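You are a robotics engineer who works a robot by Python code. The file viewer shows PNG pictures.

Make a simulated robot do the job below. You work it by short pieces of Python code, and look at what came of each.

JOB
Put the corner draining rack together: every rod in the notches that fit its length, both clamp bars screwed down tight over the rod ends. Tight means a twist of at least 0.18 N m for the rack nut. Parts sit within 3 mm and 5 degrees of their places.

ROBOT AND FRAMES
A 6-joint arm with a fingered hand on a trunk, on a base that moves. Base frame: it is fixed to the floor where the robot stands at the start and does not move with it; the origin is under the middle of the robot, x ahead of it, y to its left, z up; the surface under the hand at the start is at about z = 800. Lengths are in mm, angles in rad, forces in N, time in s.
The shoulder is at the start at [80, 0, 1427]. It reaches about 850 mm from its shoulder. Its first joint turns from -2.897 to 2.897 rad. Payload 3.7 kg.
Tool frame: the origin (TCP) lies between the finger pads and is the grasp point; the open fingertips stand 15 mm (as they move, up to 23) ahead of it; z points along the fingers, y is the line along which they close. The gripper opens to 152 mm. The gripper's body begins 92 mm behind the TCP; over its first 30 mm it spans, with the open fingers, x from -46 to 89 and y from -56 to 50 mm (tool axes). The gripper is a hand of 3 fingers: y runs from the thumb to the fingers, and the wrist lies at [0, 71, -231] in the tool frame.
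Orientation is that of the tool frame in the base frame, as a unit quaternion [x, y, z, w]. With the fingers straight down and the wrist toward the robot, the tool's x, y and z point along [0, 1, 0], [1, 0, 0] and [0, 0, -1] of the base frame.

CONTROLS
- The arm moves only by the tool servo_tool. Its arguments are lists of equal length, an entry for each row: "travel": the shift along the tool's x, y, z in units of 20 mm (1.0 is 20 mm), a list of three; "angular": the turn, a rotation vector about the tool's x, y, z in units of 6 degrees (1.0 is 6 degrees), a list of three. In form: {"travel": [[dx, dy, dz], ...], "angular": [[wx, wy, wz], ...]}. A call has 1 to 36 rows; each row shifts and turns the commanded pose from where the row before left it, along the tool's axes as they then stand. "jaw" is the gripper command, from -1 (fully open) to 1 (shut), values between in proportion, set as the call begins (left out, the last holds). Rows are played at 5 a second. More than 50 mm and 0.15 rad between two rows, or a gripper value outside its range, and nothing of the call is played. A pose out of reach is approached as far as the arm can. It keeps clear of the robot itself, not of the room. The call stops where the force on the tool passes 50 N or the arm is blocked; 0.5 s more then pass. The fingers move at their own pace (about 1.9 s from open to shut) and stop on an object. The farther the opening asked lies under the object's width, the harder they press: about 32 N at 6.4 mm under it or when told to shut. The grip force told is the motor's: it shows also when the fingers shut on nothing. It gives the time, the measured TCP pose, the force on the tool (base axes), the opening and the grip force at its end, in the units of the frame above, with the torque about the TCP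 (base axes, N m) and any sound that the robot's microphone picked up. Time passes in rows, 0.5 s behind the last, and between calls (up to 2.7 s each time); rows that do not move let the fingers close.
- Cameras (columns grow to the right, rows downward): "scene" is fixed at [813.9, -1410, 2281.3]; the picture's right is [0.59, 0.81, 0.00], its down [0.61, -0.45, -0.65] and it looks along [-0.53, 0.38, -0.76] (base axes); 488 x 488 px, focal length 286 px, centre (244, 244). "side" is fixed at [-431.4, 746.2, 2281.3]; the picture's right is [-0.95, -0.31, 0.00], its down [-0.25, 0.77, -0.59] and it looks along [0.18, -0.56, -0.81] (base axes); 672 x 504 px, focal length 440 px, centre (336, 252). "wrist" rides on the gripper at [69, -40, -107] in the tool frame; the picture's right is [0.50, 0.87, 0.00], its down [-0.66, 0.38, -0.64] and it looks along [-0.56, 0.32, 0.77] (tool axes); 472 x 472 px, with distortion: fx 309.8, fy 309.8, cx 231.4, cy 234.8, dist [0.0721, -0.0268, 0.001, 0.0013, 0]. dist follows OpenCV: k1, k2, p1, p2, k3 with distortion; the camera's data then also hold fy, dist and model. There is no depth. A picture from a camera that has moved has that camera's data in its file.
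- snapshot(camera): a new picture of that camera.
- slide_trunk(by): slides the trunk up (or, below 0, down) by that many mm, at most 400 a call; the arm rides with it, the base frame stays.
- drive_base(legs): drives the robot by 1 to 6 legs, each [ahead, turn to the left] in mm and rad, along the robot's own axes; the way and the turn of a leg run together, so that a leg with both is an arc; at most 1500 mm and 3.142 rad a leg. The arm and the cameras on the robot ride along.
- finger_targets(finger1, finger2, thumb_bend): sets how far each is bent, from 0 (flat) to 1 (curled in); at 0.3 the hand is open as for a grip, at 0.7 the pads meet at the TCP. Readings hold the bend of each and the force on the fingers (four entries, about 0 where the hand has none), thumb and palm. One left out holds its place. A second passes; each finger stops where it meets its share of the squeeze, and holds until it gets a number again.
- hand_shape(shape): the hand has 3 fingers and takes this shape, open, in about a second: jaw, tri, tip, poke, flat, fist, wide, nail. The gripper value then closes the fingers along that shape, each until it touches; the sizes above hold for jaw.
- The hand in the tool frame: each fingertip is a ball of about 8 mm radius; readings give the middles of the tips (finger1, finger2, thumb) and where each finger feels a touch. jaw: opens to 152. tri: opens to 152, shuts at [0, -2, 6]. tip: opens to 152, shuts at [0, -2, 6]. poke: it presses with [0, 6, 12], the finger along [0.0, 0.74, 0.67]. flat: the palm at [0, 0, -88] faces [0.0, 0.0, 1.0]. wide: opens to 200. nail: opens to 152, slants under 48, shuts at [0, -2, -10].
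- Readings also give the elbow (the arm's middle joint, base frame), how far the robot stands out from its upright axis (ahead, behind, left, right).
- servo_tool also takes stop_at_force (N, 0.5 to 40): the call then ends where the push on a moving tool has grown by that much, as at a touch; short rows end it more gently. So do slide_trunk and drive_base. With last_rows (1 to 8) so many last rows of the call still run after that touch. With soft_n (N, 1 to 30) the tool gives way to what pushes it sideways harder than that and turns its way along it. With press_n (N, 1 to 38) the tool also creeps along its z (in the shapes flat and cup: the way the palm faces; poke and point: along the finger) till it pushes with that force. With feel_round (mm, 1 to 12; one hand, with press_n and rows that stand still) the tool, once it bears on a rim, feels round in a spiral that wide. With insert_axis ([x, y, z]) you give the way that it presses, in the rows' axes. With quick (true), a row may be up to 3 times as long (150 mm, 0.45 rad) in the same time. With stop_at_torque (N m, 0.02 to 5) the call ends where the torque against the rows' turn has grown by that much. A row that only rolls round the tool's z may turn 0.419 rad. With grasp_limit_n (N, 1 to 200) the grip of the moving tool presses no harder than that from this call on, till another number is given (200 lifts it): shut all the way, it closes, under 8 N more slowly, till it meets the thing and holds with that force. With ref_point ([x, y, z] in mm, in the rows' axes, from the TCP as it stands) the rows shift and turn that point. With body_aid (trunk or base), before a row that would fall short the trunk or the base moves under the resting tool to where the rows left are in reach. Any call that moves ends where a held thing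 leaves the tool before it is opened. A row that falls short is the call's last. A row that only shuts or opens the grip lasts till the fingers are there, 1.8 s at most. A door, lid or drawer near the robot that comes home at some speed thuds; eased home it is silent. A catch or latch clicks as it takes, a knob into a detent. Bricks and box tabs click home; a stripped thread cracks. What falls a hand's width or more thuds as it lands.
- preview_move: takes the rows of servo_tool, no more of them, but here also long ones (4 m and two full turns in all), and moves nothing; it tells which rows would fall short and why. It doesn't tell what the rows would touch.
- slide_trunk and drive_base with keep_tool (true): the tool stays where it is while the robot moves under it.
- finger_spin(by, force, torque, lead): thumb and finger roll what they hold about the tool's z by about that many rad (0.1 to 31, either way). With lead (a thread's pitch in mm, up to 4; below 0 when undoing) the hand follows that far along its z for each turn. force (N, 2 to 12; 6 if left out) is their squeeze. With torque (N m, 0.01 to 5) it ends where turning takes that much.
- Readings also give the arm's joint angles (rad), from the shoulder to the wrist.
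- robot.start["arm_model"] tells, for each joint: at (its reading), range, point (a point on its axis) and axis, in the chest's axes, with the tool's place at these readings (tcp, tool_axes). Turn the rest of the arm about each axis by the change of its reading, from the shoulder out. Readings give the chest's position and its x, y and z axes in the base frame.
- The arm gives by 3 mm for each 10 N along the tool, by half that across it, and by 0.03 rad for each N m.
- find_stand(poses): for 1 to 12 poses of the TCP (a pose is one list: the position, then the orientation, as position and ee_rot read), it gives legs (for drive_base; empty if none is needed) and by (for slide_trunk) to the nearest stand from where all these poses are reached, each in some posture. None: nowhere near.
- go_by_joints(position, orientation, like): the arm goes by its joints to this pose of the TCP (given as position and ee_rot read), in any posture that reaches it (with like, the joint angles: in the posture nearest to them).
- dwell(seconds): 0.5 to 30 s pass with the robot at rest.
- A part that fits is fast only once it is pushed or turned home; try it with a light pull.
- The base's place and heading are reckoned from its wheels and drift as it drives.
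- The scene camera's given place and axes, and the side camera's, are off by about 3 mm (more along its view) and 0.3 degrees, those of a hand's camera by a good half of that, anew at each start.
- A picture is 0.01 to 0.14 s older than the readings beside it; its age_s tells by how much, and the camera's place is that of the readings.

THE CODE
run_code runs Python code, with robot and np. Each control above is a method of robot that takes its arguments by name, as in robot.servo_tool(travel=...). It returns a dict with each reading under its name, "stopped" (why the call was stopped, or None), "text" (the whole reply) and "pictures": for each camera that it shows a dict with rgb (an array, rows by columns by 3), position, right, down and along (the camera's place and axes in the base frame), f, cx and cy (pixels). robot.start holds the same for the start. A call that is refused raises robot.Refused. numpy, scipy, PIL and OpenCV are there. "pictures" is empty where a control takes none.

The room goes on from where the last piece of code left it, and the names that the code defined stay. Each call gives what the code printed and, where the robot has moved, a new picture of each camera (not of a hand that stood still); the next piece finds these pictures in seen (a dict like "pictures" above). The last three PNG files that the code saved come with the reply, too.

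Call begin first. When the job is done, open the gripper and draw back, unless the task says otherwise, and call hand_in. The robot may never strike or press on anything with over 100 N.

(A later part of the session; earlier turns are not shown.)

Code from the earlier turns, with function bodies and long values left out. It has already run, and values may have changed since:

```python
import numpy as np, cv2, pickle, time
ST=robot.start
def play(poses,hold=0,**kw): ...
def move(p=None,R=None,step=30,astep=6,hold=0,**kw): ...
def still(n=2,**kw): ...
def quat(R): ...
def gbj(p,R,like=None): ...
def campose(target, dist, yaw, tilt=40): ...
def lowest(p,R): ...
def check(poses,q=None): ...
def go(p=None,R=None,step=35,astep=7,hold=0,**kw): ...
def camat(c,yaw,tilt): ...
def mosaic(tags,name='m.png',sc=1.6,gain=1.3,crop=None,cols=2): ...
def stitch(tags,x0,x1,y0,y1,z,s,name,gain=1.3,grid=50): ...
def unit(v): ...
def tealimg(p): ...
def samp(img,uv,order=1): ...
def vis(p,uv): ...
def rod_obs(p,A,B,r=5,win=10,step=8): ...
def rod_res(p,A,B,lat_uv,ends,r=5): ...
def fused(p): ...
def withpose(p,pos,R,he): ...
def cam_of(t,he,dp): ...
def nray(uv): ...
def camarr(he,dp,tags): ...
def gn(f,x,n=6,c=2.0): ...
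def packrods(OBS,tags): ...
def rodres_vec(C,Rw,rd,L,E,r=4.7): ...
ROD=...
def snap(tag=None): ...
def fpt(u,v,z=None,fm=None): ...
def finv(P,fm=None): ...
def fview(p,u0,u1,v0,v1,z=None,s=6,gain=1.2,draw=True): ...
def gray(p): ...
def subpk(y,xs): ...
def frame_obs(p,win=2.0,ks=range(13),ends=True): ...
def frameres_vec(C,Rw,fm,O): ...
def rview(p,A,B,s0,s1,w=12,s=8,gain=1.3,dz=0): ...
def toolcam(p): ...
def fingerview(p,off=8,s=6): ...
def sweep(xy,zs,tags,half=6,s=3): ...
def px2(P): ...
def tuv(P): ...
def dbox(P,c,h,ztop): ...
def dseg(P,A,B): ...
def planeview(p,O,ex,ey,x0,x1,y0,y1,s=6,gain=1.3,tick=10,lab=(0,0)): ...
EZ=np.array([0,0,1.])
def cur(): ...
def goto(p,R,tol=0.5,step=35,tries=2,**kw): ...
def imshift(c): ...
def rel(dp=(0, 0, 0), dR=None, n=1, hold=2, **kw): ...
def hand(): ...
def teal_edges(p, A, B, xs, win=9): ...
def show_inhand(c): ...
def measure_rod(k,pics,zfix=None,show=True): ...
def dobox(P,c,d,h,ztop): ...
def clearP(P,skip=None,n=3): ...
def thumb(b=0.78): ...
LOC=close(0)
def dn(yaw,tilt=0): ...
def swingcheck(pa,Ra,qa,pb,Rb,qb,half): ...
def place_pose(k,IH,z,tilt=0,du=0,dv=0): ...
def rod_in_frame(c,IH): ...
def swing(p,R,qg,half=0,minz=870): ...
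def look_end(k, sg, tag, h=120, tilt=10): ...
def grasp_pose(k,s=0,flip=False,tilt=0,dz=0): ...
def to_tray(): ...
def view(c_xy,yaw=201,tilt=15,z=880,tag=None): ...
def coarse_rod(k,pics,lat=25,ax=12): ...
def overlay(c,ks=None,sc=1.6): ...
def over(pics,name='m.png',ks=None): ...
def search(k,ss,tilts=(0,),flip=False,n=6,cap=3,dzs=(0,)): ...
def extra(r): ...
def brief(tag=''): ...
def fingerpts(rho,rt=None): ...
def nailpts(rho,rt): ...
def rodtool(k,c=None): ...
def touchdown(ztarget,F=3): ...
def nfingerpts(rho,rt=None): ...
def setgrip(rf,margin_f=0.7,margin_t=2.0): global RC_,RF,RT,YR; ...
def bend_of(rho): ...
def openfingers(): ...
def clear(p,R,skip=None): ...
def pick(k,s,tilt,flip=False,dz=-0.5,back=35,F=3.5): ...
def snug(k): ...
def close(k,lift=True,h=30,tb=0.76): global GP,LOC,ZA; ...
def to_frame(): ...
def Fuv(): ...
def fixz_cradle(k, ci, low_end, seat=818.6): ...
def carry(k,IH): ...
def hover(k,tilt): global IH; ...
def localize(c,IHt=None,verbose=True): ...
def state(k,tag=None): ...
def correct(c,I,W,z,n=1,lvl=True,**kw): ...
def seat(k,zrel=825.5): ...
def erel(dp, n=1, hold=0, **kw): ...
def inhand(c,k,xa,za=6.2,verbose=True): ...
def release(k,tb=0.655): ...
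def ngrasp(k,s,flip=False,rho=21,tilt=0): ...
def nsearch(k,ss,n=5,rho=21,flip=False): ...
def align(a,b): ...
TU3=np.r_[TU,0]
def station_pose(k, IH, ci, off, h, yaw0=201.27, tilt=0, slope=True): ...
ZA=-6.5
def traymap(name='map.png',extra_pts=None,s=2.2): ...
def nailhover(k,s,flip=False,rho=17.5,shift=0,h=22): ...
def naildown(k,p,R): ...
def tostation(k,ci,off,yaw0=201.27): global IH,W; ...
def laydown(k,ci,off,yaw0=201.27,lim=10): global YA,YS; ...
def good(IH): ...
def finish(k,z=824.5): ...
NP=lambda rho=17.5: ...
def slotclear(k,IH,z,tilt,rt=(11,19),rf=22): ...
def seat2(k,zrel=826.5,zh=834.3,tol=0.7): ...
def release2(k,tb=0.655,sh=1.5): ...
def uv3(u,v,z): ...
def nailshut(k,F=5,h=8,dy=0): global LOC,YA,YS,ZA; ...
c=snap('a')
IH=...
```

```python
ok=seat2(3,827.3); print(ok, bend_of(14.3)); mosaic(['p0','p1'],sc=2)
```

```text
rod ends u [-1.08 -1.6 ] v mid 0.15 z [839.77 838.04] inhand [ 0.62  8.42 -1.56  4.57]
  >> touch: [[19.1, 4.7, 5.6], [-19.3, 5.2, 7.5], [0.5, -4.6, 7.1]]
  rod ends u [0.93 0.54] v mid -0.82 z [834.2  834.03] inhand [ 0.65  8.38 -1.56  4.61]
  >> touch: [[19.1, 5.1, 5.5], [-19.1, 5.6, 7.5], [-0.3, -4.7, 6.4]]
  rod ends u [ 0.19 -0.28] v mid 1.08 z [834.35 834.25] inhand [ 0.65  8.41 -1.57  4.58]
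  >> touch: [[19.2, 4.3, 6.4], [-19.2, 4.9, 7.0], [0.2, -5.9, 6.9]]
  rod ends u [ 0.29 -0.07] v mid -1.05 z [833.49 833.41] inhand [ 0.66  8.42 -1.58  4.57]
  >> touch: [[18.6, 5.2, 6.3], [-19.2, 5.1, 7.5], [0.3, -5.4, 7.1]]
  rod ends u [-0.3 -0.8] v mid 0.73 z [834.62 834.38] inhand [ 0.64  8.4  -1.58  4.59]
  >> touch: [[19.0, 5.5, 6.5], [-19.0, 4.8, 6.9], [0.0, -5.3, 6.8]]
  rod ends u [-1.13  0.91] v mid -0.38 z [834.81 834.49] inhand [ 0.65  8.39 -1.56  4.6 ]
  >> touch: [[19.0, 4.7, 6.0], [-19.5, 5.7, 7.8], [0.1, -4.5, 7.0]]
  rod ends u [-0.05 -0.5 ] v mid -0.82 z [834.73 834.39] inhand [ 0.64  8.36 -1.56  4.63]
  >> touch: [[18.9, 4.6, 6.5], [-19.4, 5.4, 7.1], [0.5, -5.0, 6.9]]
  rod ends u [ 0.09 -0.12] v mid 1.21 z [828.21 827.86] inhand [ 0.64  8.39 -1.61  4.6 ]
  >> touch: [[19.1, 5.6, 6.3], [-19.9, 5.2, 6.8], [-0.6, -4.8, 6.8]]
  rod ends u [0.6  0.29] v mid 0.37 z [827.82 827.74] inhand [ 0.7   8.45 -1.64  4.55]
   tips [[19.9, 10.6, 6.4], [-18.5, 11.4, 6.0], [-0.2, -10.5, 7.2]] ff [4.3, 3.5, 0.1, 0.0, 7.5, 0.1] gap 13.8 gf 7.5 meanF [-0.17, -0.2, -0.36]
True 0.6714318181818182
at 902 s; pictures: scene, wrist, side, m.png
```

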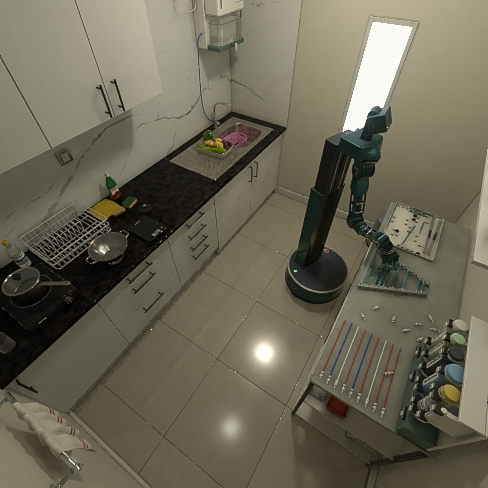

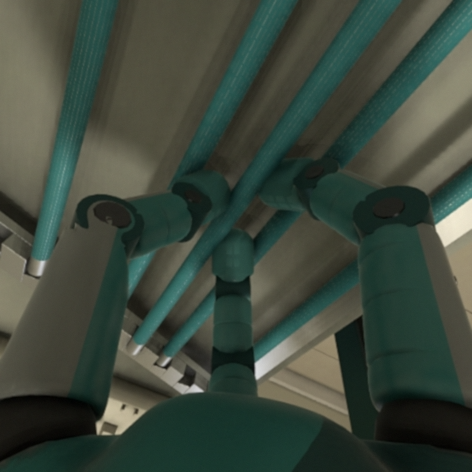

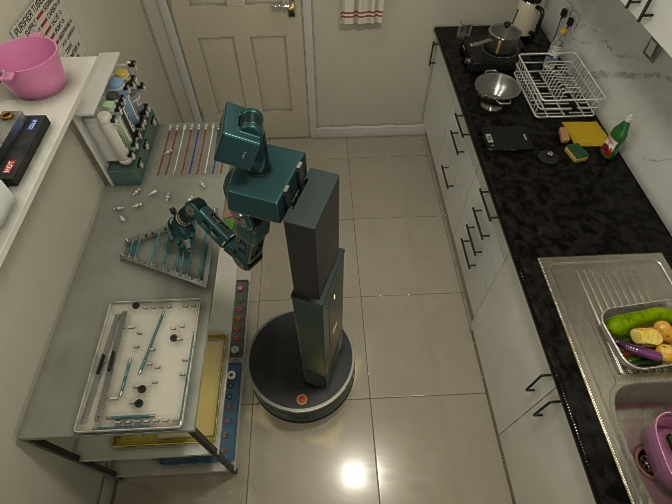

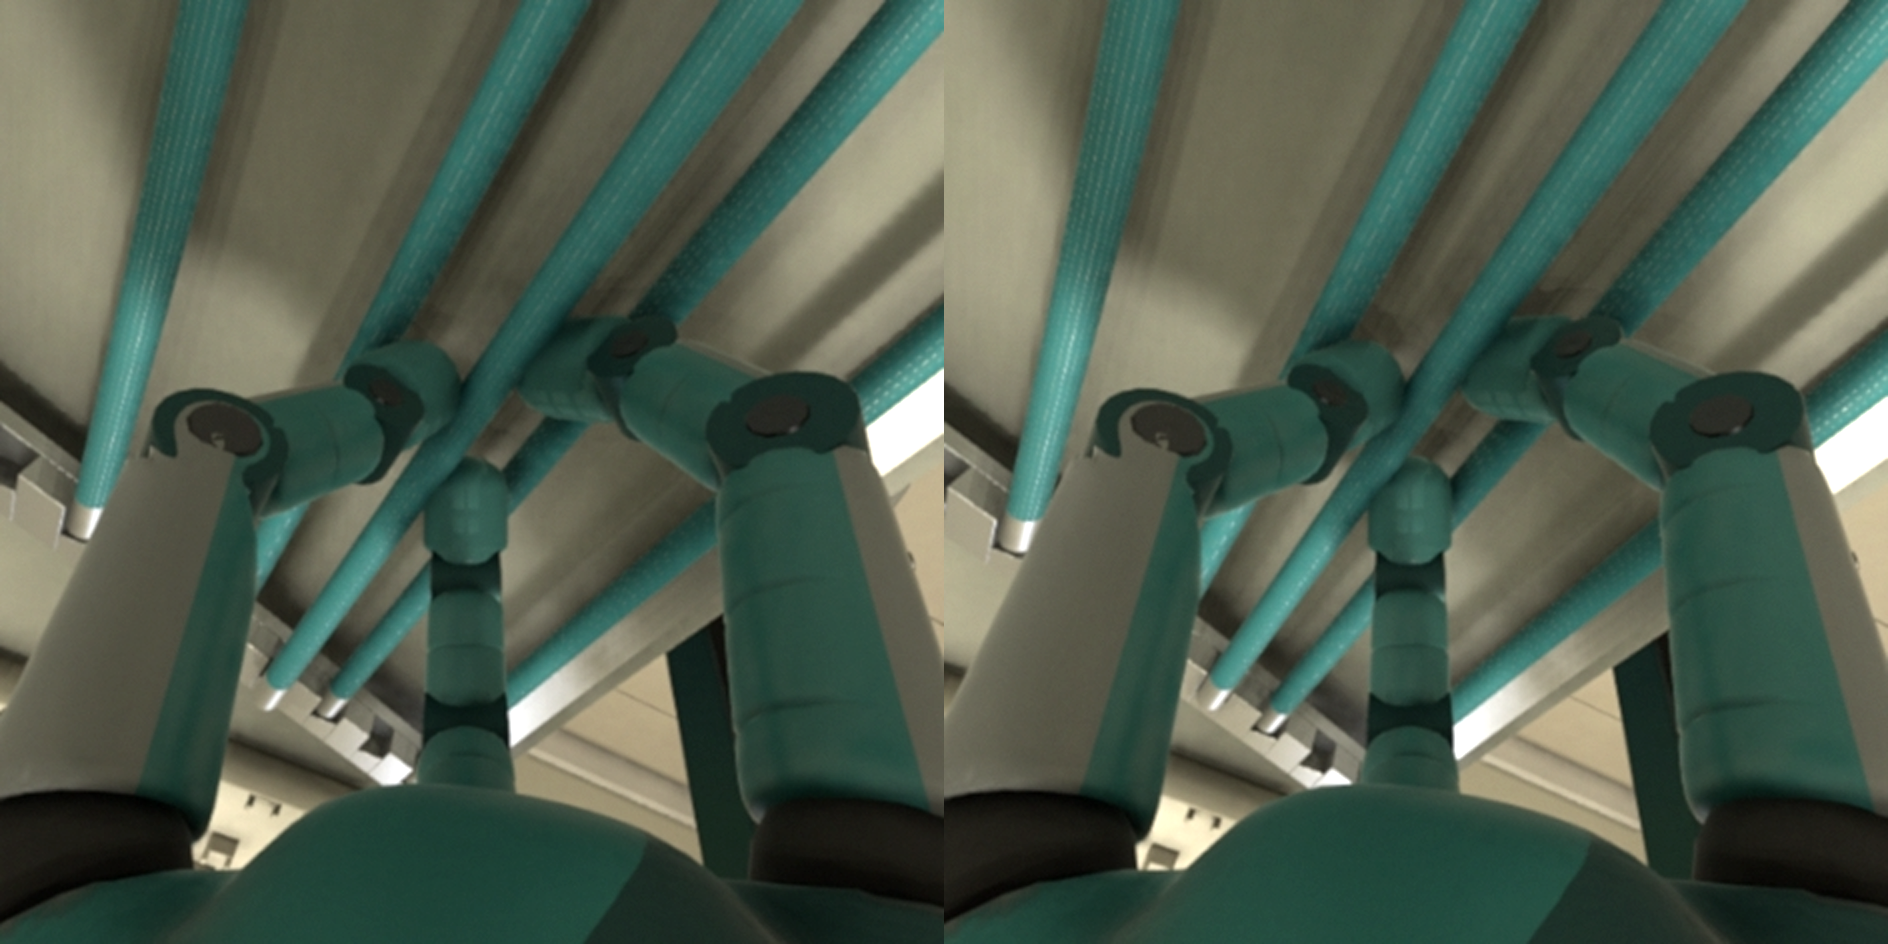

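```python
rel((0,0,-0.8),n=1,stop_at_force=3.5); hand()
release2(3,tb=0.672,sh=1.0); look_end(3,1,'a'); look_end(3,-1,'b'); mosaic(['r0','a','b'],sc=1.3,cols=3)
```

```text
>> touch: [[18.8, 7.2, 5.9], [-19.1, 5.1, 7.3], [-1.0, -5.4, 7.1]]
   tips [[17.5, 11.5, 5.9], [-18.5, 11.4, 6.0], [-0.2, -10.5, 7.2]] ff [4.7, 3.5, 0.0, 0.0, 7.5, 0.1] gap 13.8 gf 7.7 meanF [-0.14, 0.38, 0.01]
  >> touch: [[20.4, 12.9, 5.8], [-18.3, 2.7, 6.9], [0.2, -22.9, 11.3]]
  >> touch: [[21.7, 17.4, 6.0], [-15.5, 3.2, 8.7], [0.0, -22.1, 10.8]]
   tips [[17.2, 10.2, 6.0], [-17.3, 9.7, 4.4], [0.5, -15.1, 7.3]] ff [2.0, 0.6, 0.1, 0.0, 0.9, 0.1] gap 16.0 gf 2.1 meanF [-0.92, -0.34, 1.25]
at 912 s; pictures: scene, wrist, side, m.png
```

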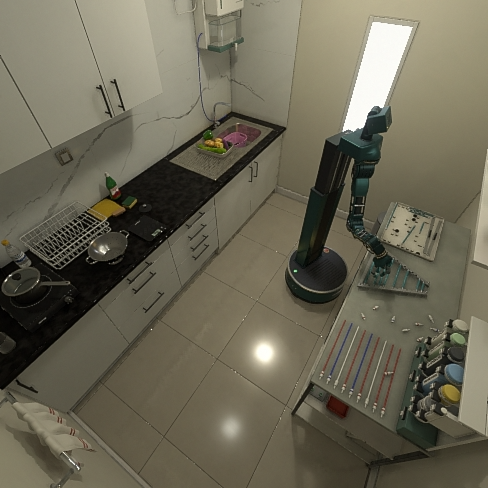

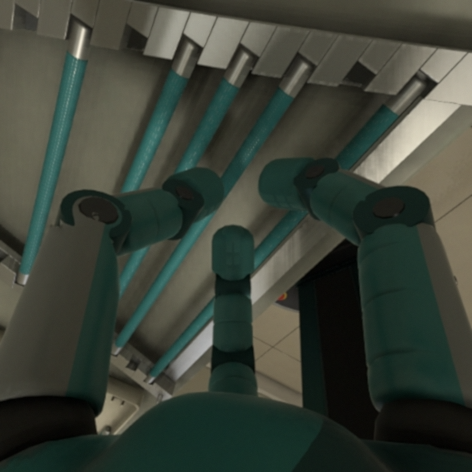

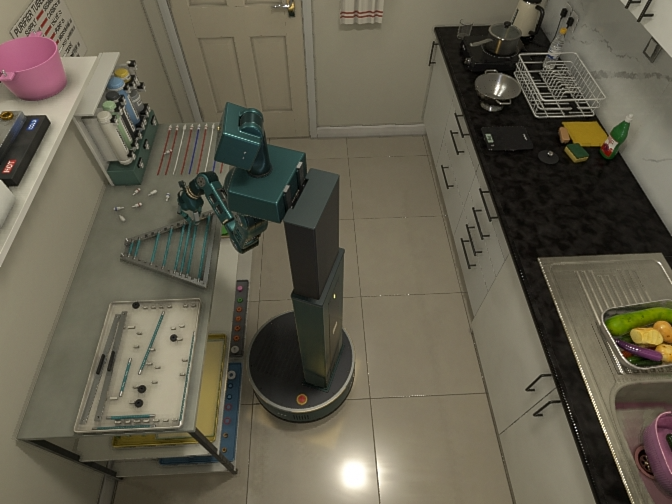

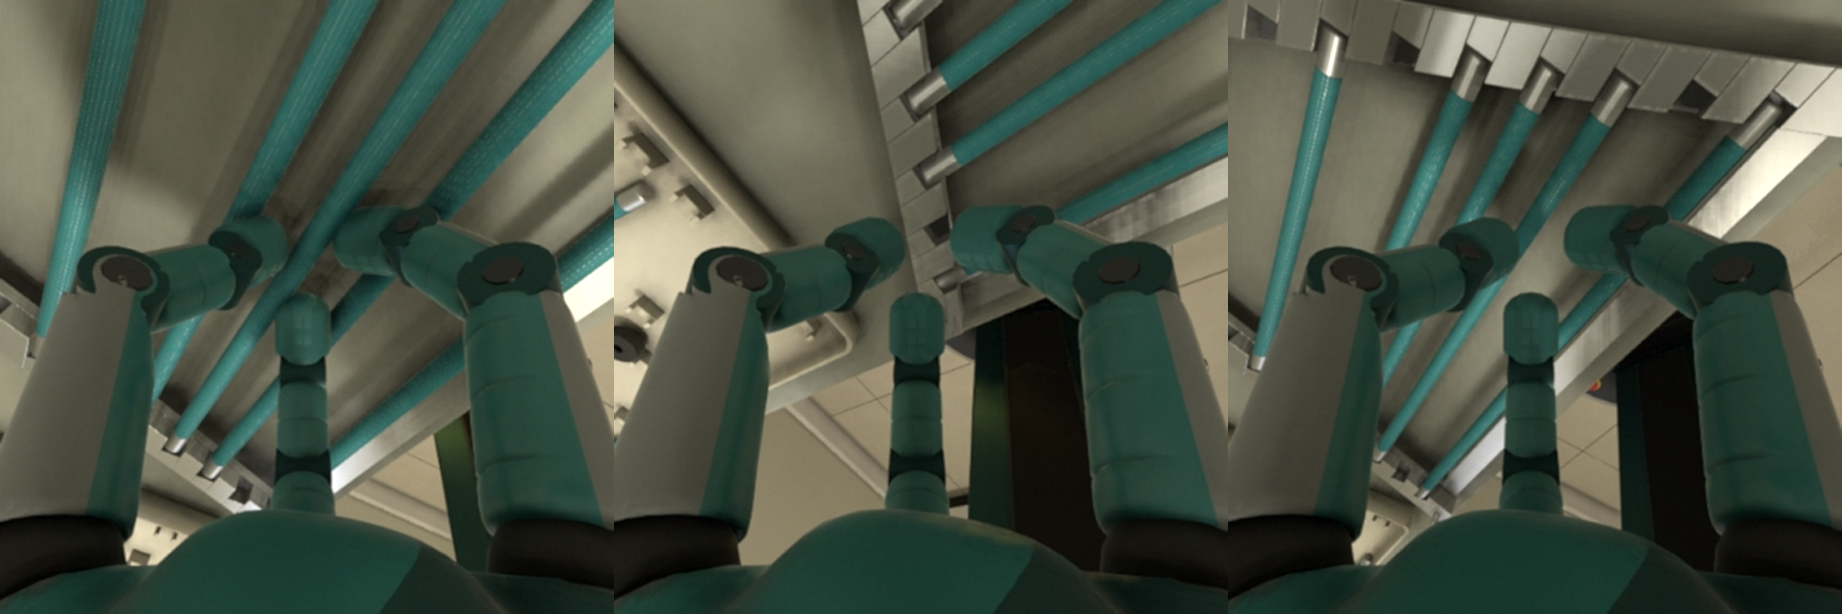

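```python
to_tray(); openfingers()
c1=view(uv3(505,110,0)[:2],z=875,tag='a'); c2=view(uv3(530,210,0)[:2],z=875,tag='b')
measure_rod(5,[c1,c2]); measure_rod(10,[c1,c2]); over([c1,c2])
for k in (5,10):
  for s in (-6,0,6,12):
    p,R=ngrasp(k,s,False,18); print(k,s,clearP(NP(18)@R.T+p,k),clearP(NP(18)@R.T+p+TU3*(8 if k==5 else -8),k))
```

```text
rod 5 moved [-0.15 -0.03 -0.    0.4   0.08 -0.  ] uv [515.4  258.81 480.16  50.67] n [(10, []), (8, [])] rms 0.06
rod 10 moved [ 0.05 -0.59  0.    0.2  -0.54 -0.  ] uv [563.83 330.89 560.91 229.83] n [(0, []), (7, [1])] rms 0.01
5 -6 [(-10.4, 'cr14'), (8.6, 'cr15'), (21.7, 'cr13')] [(-10.4, 'cr14'), (7.0, 'cr15'), (21.5, 'cr13')]
5 0 [(-9.4, 'cr14'), (14.5, 'cr15'), (17.9, 'cr16')] [(-9.4, 'cr14'), (13.0, 'cr15'), (17.7, 'cr16')]
5 6 [(-7.6, 'cr14'), (12.4, 'cr16'), (18.1, 'cr19')] [(-9.7, 'cr14'), (11.8, 'cr16'), (19.0, 'cr15')]
5 12 [(-4.5, 'cr14'), (7.3, 'cr16'), (17.2, 'cr19')] [(-6.2, 'cr14'), (5.9, 'cr16'), (24.5, 'cr19')]
10 -6 [(-1.7, 'bar0'), (3.6, 'cr8'), (11.3, 'rod5')] [(-4.0, 'cr8'), (4.0, 'rod5'), (4.7, 'bar0')]
10 0 [(-1.5, 'bar0'), (3.2, 'cr8'), (10.6, 'hand0')] [(-4.4, 'cr8'), (4.7, 'rod5'), (4.8, 'bar0')]
10 6 [(-1.4, 'bar0'), (3.3, 'cr8'), (4.7, 'hand0')] [(-2.1, 'cr8'), (5.0, 'bar0'), (5.5, 'rod5')]
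10 12 [(-1.2, 'bar0'), (-1.0, 'hand0'), (5.4, 'cr8')] [(2.1, 'cr8'), (3.1, 'hand0'), (5.1, 'bar0')]
at 928 s; pictures: scene, wrist, side, m.png
```

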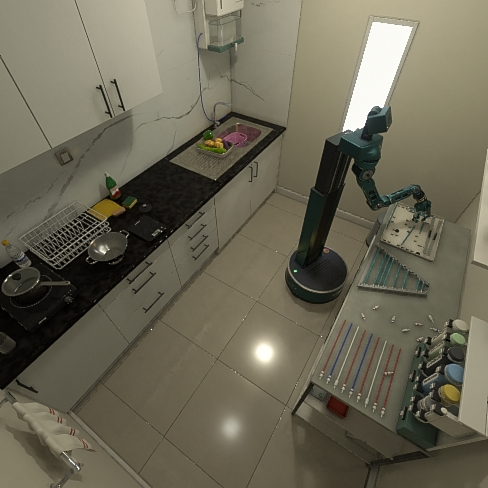

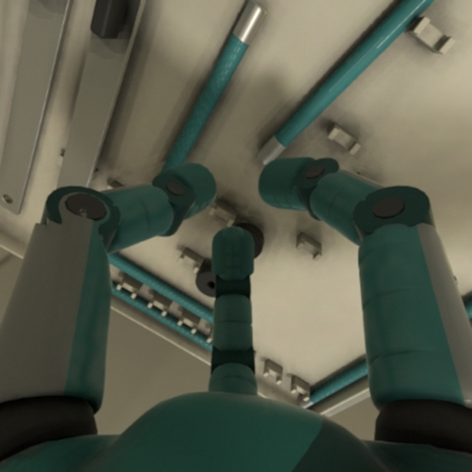

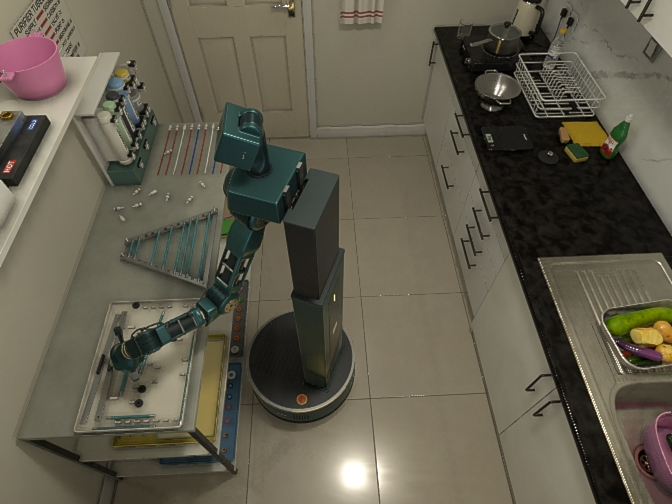

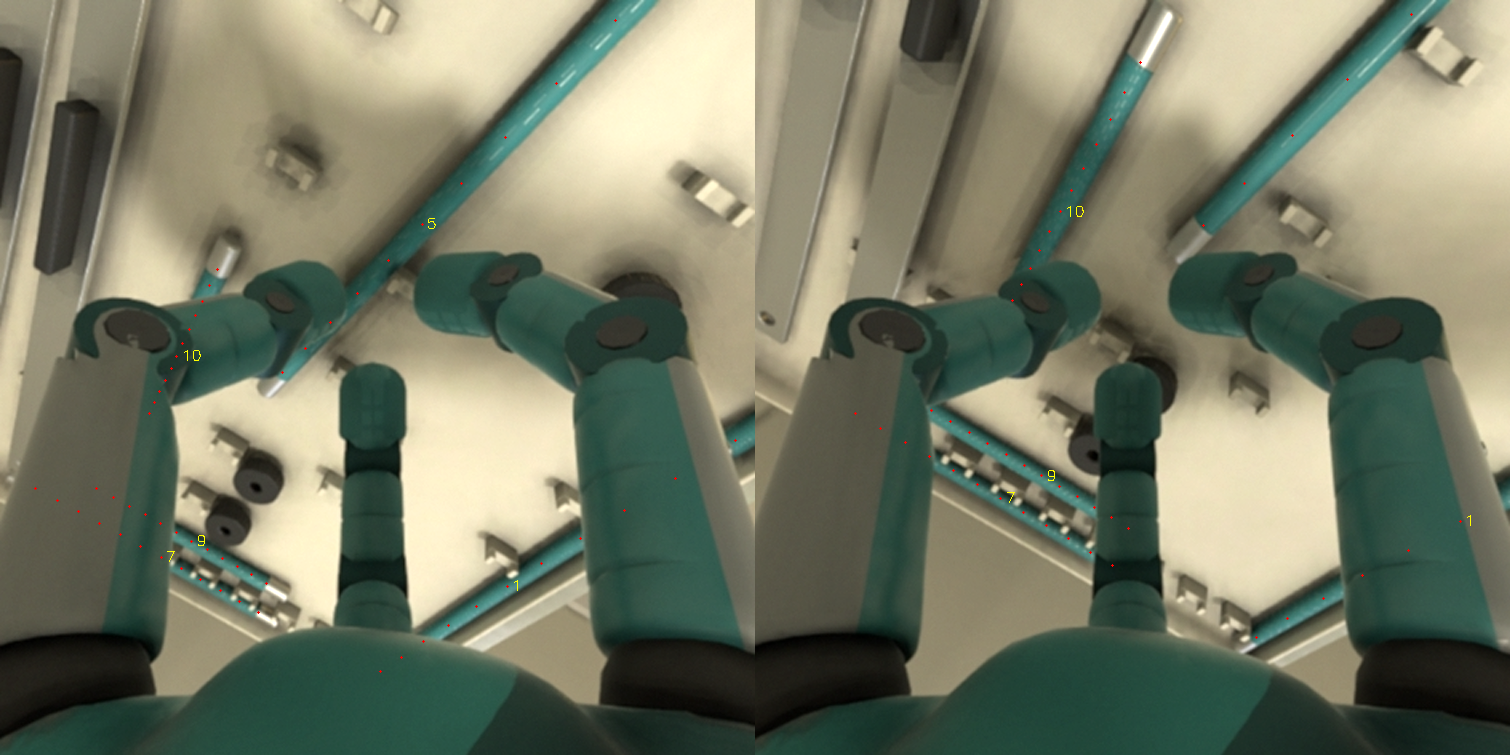

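```python
for s in (6,10,14): p,R=grasp_pose(5,s,False,0,0); print(s,clear(p+EZ,R,5))
p,R=grasp_pose(5,12,False,0,0)
R2=dn(201.27,0); p2=uv3(533,144,p[2]); p2=p2-R2@np.array([0,-1,0]); print(clear(p2+EZ,R2,5))
goto(p+[0,0,40],R,tries=1); goto(p+[0,0,12],R,step=10); goto(p+[0,0,1.2],R,step=3,tries=1,stop_at_force=3.5); brief(); print(rodtool(5)); snap('a')
p0,R0=cur(); rel(np.r_[(p2-p0)[:2],0],R2@R0.T,n=14,hold=3,stop_at_force=3.5); c=snap('b'); brief(); hand()
mosaic(['a','b'])
```

```text
6 [(-2.8, 'cr14'), (18.3, 'cr16'), (23.1, 'cr15')]
10 [(0.1, 'cr14'), (15.7, 'cr16'), (25.0, 'cr19')]
14 [(2.9, 'cr14'), (13.6, 'cr16'), (23.9, 'cr19')]
[(11.1, 'cr14'), (13.0, 'cr16'), (13.7, 'cr15')]
 t933 p [408.3 312.6 821. ] yaw 191.4 tilt 0.1 F [-0.2, 0.5, -0.3] T [-0.01, 0.02, 0.02] gap 19.6 gf 0.1 q [-0.86  0.32  0.    1.64 -0.41 -1.39 -2.53] 
[-117.93   -1.82   11.2    93.17   -2.73   11.62]
  >> touch: [[19.0, 4.4, 9.0], -, -]
 t937 p [443.6 326.8 820.8] yaw 201.3 tilt 0.3 F [0.4, 0.0, 1.0] T [-0.02, 0.03, -0.03] gap 19.0 gf 0.0 q [-0.79  0.4   0.    1.51 -0.27 -1.27 -2.73] 
   tips [[18.3, 11.6, 6.1], [-18.5, 10.6, 6.1], [0.2, -18.1, 5.9]] ff [0.7, 0.1, 0.0, 0.1, 0.0, 0.0] gap 19.0 gf 0.0 meanF [-0.68, -0.33, 0.09]
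at 937 s; pictures: scene, wrist, side, m.png
```

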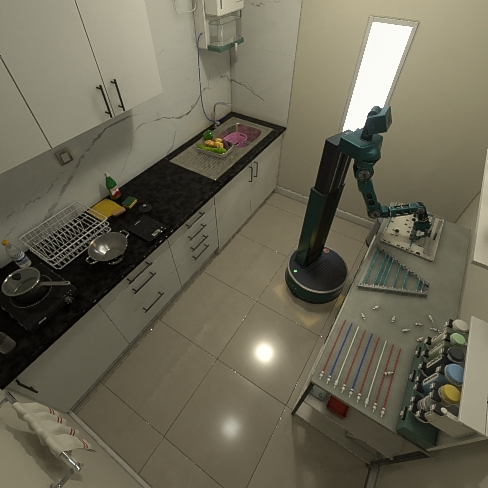

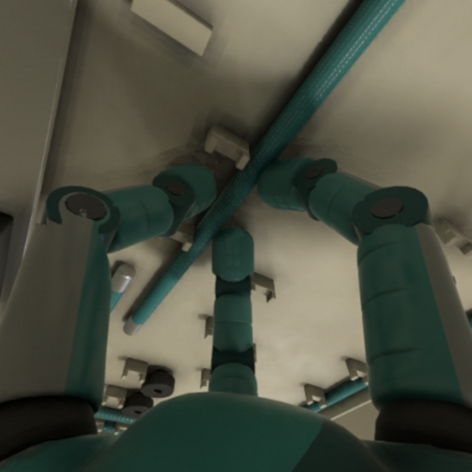

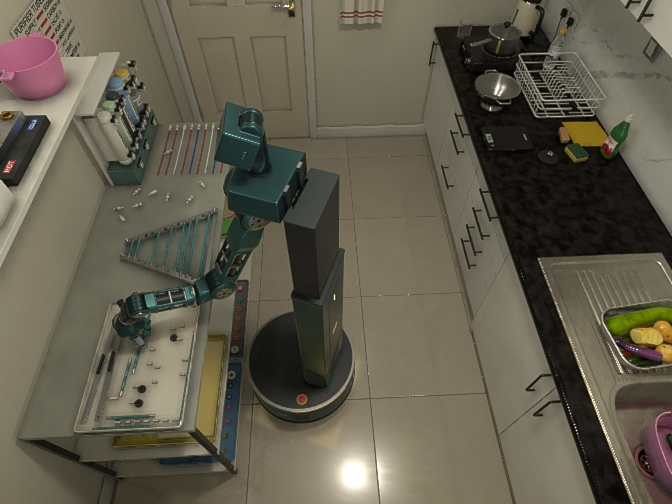

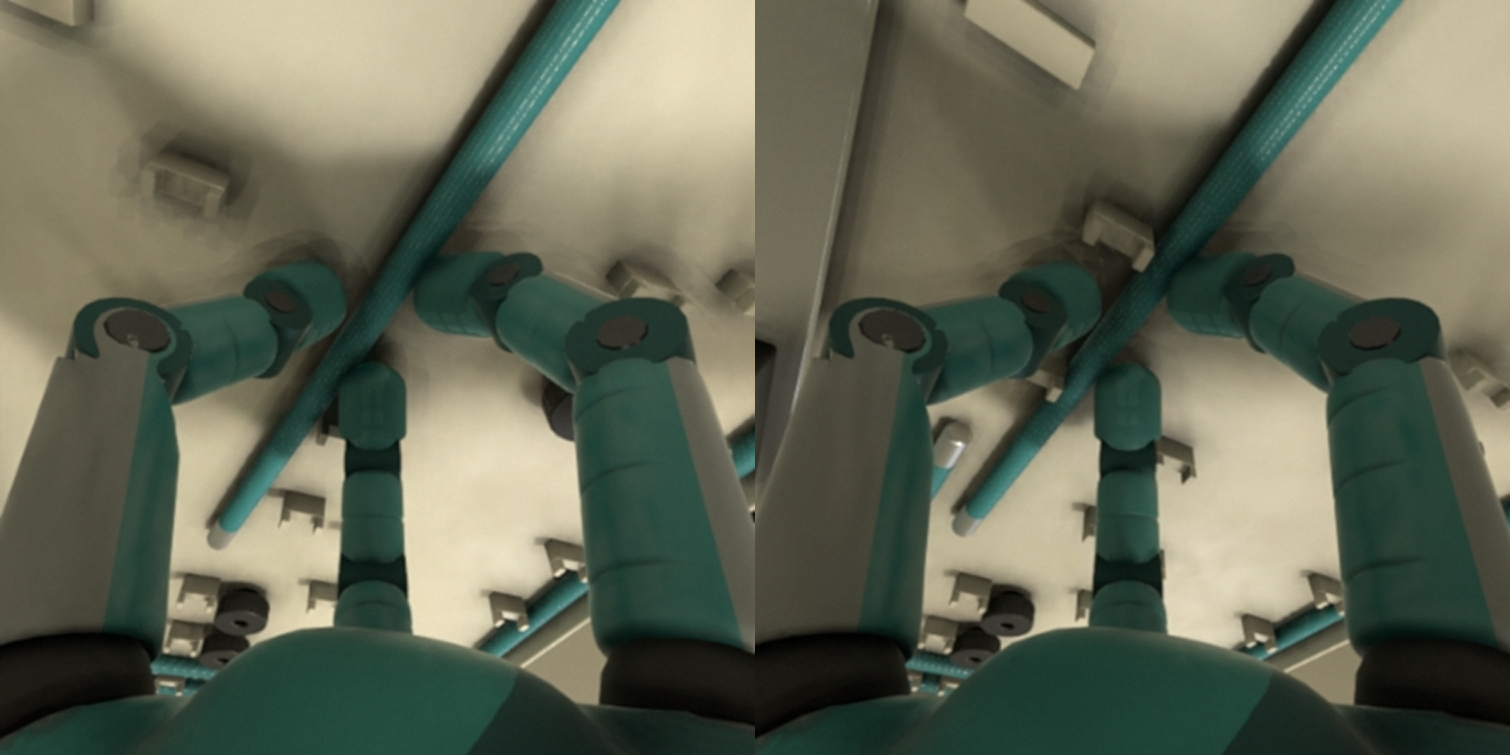

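```python
rel(-TU3*1.2,hold=0); erel((0,0,20),n=4); erel((0,0,30),n=2,hold=1)
c1=view(uv3(530,110,0)[:2],z=870,tag='a'); c2=view(uv3(545,200,0)[:2],z=870,tag='b')
ROD[5]=np.array([uv3(539,261,809.3),uv3(529,50.5,809.3)]); coarse_rod(5,[c1,c2],lat=10,ax=4); measure_rod(5,[c1,c2]); over([c1,c2],name='m2.png')
for s in (0,4,8): p,R=ngrasp(5,s,False,18); print(s,clearP(NP(18)@R.T+p,5))
p,R=nailhover(5,3,rho=18)
```

```text
coarse 5 (np.float64(17.055498631255908), 1, -1, 4)
rod 5 moved [ 0.4  -2.81 -0.01  1.88 -2.69 -0.  ] uv [539.17 254.2  528.58  43.36] n [(10, []), (8, [0])] rms 0.12
0 [(5.1, 'cr14'), (11.8, 'cr15'), (15.6, 'cr16')]
4 [(4.9, 'cr14'), (12.7, 'cr16'), (13.8, 'cr15')]
8 [(5.0, 'cr14'), (8.7, 'cr16'), (15.8, 'cr15')]
   tips [[15.2, 8.8, -10.0], [-15.5, 9.4, -10.1], [0.0, -19.3, -9.6]] ff [0.0, 0.1, 0.1, 0.0, 0.0, 0.1] gap 19.8 gf 0.1 meanF [-0.1, 0.03, -0.04]
rod 5 moved [ 0.29 -0.46 -0.07  0.75 -0.31 -0.06] uv [539.27 253.66 529.17  42.8 ] n [(12, [0]), (15, [0])] rms 0.39
[(5.2, 'cr14'), (13.2, 'cr16'), (13.3, 'cr15')]
at 951 s; pictures: scene, wrist, side, m2.png, m.png
```

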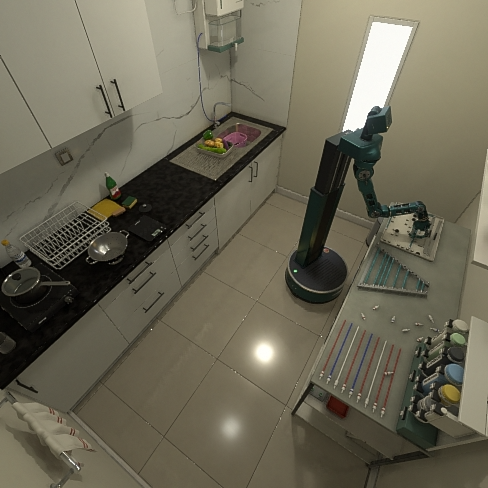

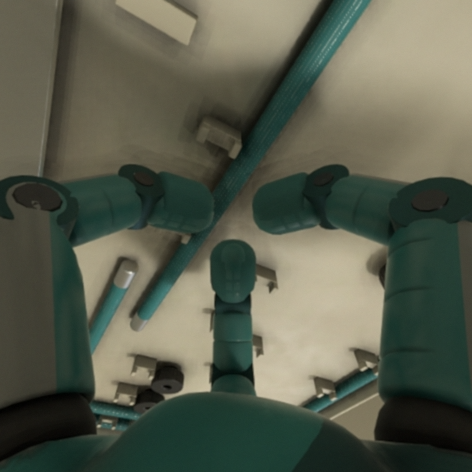

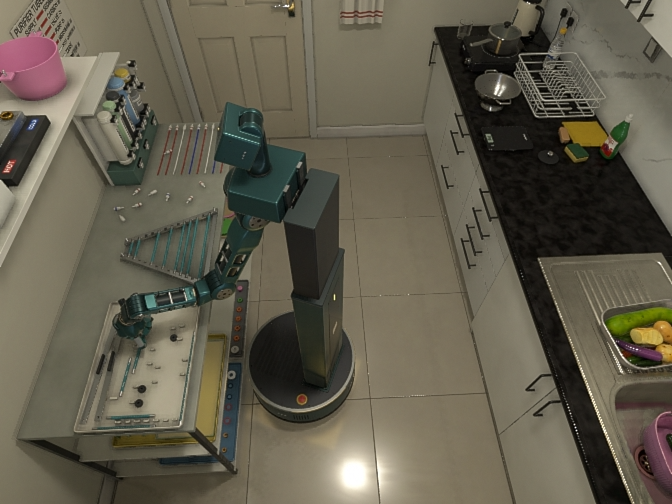

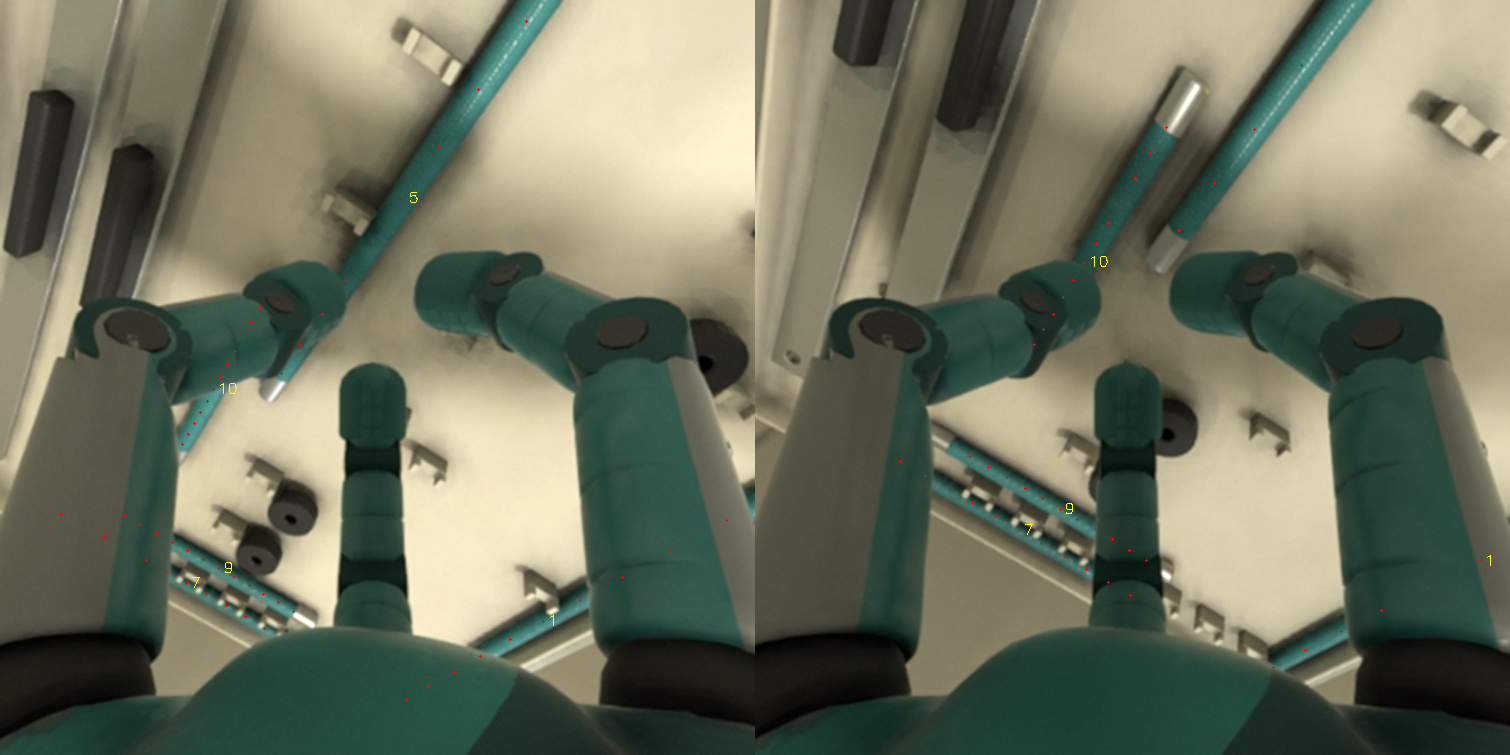

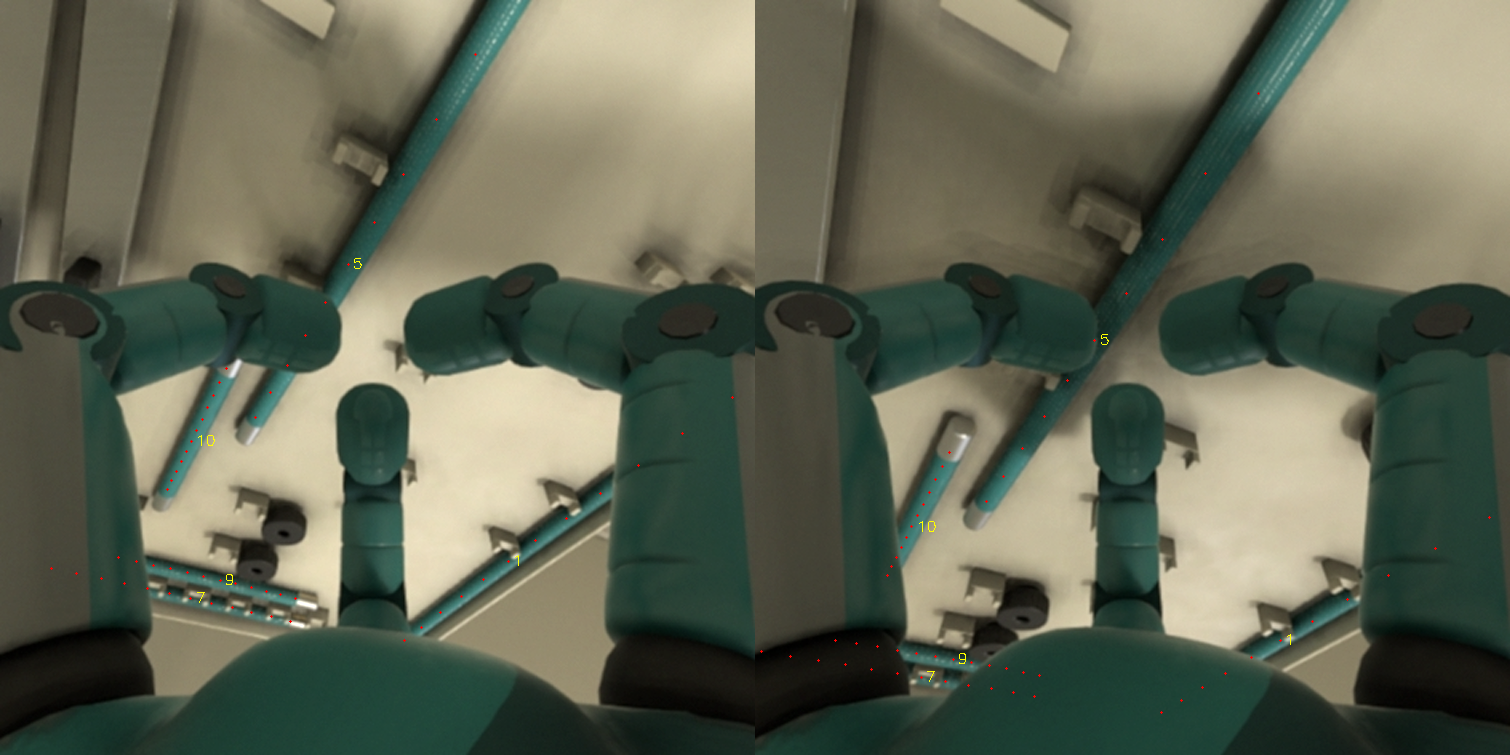

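```python
p,R=ngrasp(5,0,False,18); p=p+R[:,1]*0.5
naildown(5,p,R)
if cur()[0][2]<803.3: IH=nailshut(5,dy=3.0); mosaic(['a','b'])
else: mosaic(['a'])
```

```text
[-104.53   -4.17    1.57  106.57   -4.31    1.86]
 t954 p [439.7 330.5 803.5] yaw 198.4 tilt 0.4 F [-0.4, -0.3, -0.1] T [0.03, -0.01, 0.02] gap 19.8 gf 0.0 q [-0.81  0.39  0.    1.46 -0.33 -1.22 -2.64] 
  >> touch: [[16.0, 9.1, -1.7], [-15.2, 9.2, -1.9], [0.0, -16.0, -2.0]]
  >> touch: [[16.0, 9.1, -1.7], [-15.2, 9.2, -1.9], [0.0, -16.0, -2.0]]
   tips [[15.2, 8.8, -10.0], [-15.5, 9.4, -10.1], [-0.5, -17.9, -10.0]] ff [1.2, 0.7, 0.0, 0.0, 1.4, 0.0] gap 20.3 gf 0.0 meanF [-0.4, -0.14, 2.38]
pose z 802.2924177656168 rod [-105.6    -5.44   -6.91  105.5    -5.86   -6.89]
  >> touch: [[2.7, 2.1, -5.3], [-2.9, 2.1, -5.6], [-0.8, -12.7, -8.6]]
   tips [[7.0, 4.3, -10.0], [-8.3, 4.0, -9.9], [0.6, -17.3, -10.7]] ff [7.0, 6.7, 0.0, 0.0, 6.2, 0.0] gap 8.5 gf 5.3 meanF [0.71, 0.58, 2.47]
pose z 803.547105826361 [-106.08   -8.12   -5.56  105.02   -8.58   -5.69]
inhand [-106.07   -6.96   -6.39] [105.02  -8.17  -6.47] n 16 [0] res [ 0.   -0.    0.    0.1  -0.27 -0.01 -0.11]
  >> touch: [[2.9, 1.9, -5.0], [-3.4, 1.8, -5.5], [-0.6, -11.9, -7.0]]
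   tips [[7.0, 4.3, -10.0], [-8.3, 4.0, -9.9], [0.6, -17.3, -10.7]] ff [6.7, 5.8, 0.0, 0.0, 5.1, 0.1] gap 8.3 gf 5.0 meanF [0.19, -0.05, -0.3]
inhand [-106.06   -6.63   -4.96] [105.01  -8.99  -7.61] n 16 [0] res [ 0.02 -0.    0.04  0.3  -0.63 -0.42 -0.22]
at 958 s; pictures: scene, wrist, side, m.png
```

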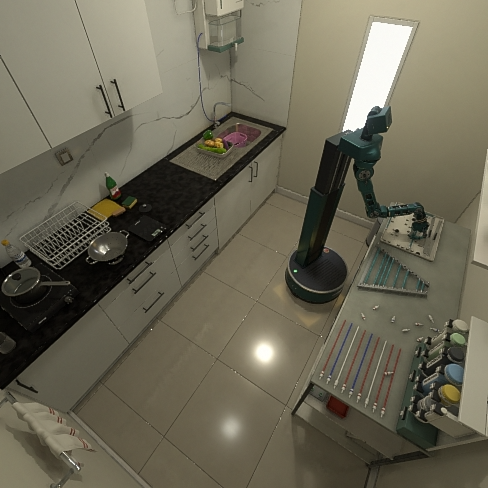

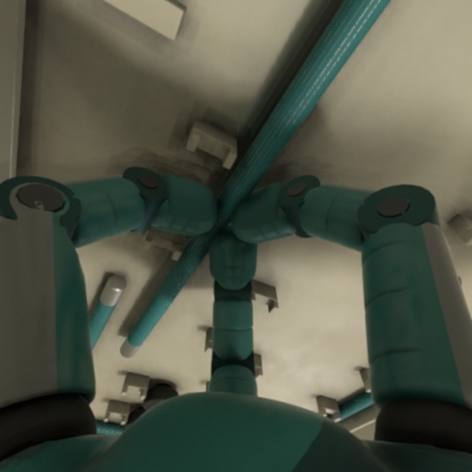

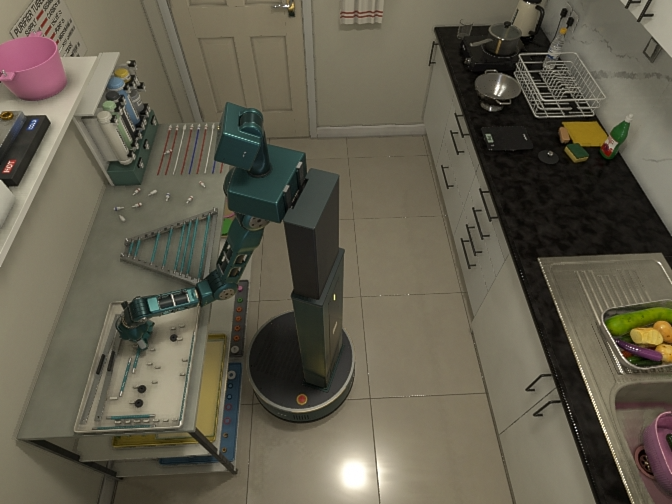

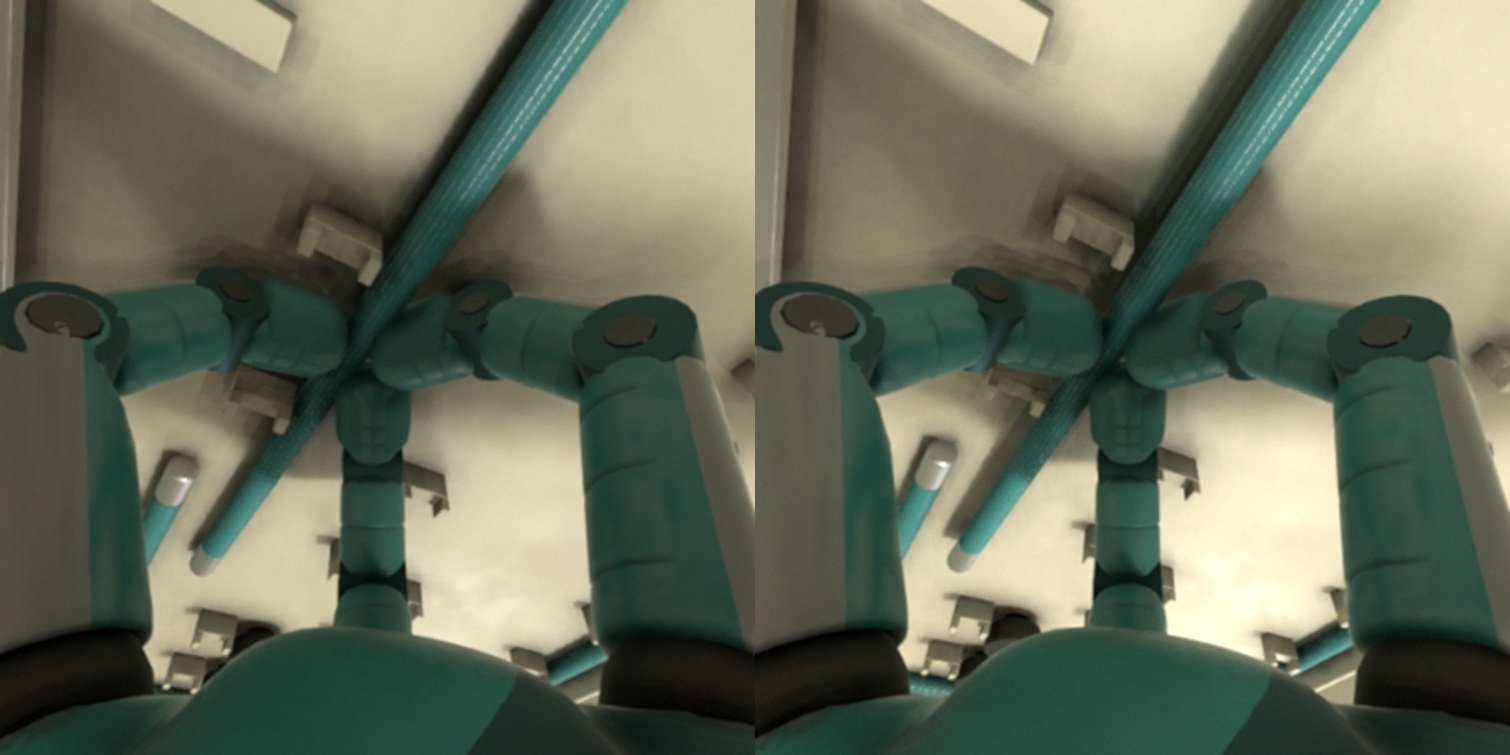

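```python
def regrip(k,off=-38,dz=0.7,tb=0.735,lim=10,s=0):
    global IH
    rel((0,0,24),n=3,hold=2); hand(); c=snap('a'); IH=inhand(c,k,LOC[0,0],ZA)
    if not (ST['finger_gap']>6 and abs(IH[1,2]-IH[0,2])<20): mosaic(['a']); return False
    tostation(k,10,off); laydown(k,10,off,lim=lim)
    if abs(tuv(ROD[k])[:,0]-458.8).max()>8: return False
    if pick(k,s,0,dz=dz):
        snug(k); IH=close(k,tb=tb,h=24); mosaic(['p1','p2'],name='m2.png'); return good(IH)
print(regrip(5))
```

```text
>> touch: [[3.1, 1.2, -5.0], [-2.3, 2.2, -5.2], [-0.2, -12.1, -7.2]]
   tips [[7.0, 4.3, -10.0], [-8.3, 4.0, -9.9], [0.6, -17.3, -10.7]] ff [6.8, 5.8, 0.1, 0.1, 5.0, 0.1] gap 8.3 gf 4.9 meanF [0.1, 0.21, -0.46]
inhand [-106.05   -6.45   -4.79] [105.01  -8.95  -7.81] n 16 [0] res [ 0.02 -0.    0.05  0.27 -0.47 -0.48 -0.24]
[(9.9, 'cr10'), (10.6, 'nut2'), (15.0, 'cr13')]
   tips [[7.0, 4.3, -10.0], [-8.3, 4.0, -9.9], [0.6, -17.3, -10.7]] ff [6.7, 5.9, 0.1, 0.0, 4.9, 0.0] gap 8.3 gf 5.0 meanF [-0.37, -0.14, -0.08]
inhand [-106.05   -6.55   -4.8 ] [105.01  -8.95  -7.78] n 16 [0] res [ 0.02 -0.    0.04  0.29 -0.54 -0.47 -0.23]
inhand [-106.05   -6.51   -4.6 ] [105.01  -9.04  -7.94] n 16 [0] res [ 0.03 -0.    0.05  0.31 -0.58 -0.53 -0.24]
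[459.58 318.08 458.67 107.32] [830.22 818.18] [458.77 251.72]
inhand [-106.05   -6.38   -4.76] [105.01  -8.79  -7.91] n 16 [0] res [ 0.02 -0.    0.05  0.22 -0.31 -0.5  -0.23]
 t964 p [342.3 364.5 810.7] yaw 200.3 tilt 4.2 F [0.5, 0.0, 2.9] T [0.0, 0.01, 0.02] gap 8.3 gf 5.3 q [-1.01  0.27  0.    1.67 -0.37 -1.34 -2.48] 
[458.93 320.36 457.84 109.63] [823.37 811.02]
   tips [[18.3, 9.6, -9.9], [-18.2, 9.9, -10.2], [0.0, -21.4, -9.7]] ff [0.0, 0.1, 0.1, 0.2, 0.0, 0.1] gap 24.9 gf 0.0 meanF [0.08, -0.3, 0.44]
z [822.99 810.08]
rod 5 moved [-0.62  1.54  0.01 -3.37  0.54  0.01] uv [458.91 322.02 454.89 111.35] n [(21, [0]), (7, [])] rms 0.35
z [823.14 810.09]
5 (4.6, 0, 0, 0, [(4.6, 'cr10'), (11.5, 'cr13'), (19.6, 'cr14')])
5 (6.7, 3, 0, 0, [(6.7, 'cr10'), (14.5, 'cr13'), (16.6, 'cr14')])
[(4.8, 'cr10'), (11.6, 'cr13'), (19.6, 'cr14')]
down t977 p [344.1 365.2 822.9] yaw 200.4 tilt 3.6 F [0.2, 0.0, -0.2] T [0.0, 0.02, 0.01] gap 19.8 gf 0.1 q [-1.02  0.29  0.    1.68 -0.37 -1.38 -2.5 ] 
err [-0.08 -0.51  0.  ] rod in tool [-105.99   -3.22    6.86  105.13   -2.68    6.61]
snug 2.346707186929784
  >> touch: [[19.6, 5.5, 6.8], [-18.6, 4.3, 5.9], [0.0, -4.8, 7.5]]
   tips [[19.3, 11.2, 7.4], [-19.0, 11.1, 5.9], [-0.2, -10.6, 7.1]] ff [3.1, 2.1, 0.0, 0.0, 6.1, 0.0] gap 14.1 gf 5.2 meanF [0.57, 0.23, 0.42]
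expected in hand [-106.49   -0.74    5.68  104.63   -0.19    5.57]
inhand [-106.48   -1.08    6.47] [104.62  -0.81   5.01] n 17 [0] res [ 0.01 -0.    0.02  0.15 -0.87 -0.23  0.03]
  >> touch: [[19.3, 3.2, 5.7], [-18.8, 4.3, 6.2], [-0.1, -4.7, 7.1]]
   tips [[19.3, 11.2, 7.4], [-19.0, 11.1, 5.9], [-0.2, -10.6, 7.1]] ff [3.0, 2.9, 0.1, 0.0, 5.9, 0.0] gap 14.1 gf 5.8 meanF [0.07, -0.26, -0.56]
inhand [-106.49   -0.62    5.14] [104.6   -1.34   6.19] n 17 [0] res [-0.01 -0.   -0.02  0.07 -0.89  0.17 -0.07]
True
at 981 s; pictures: scene, wrist, side, m.png, m2.png
```

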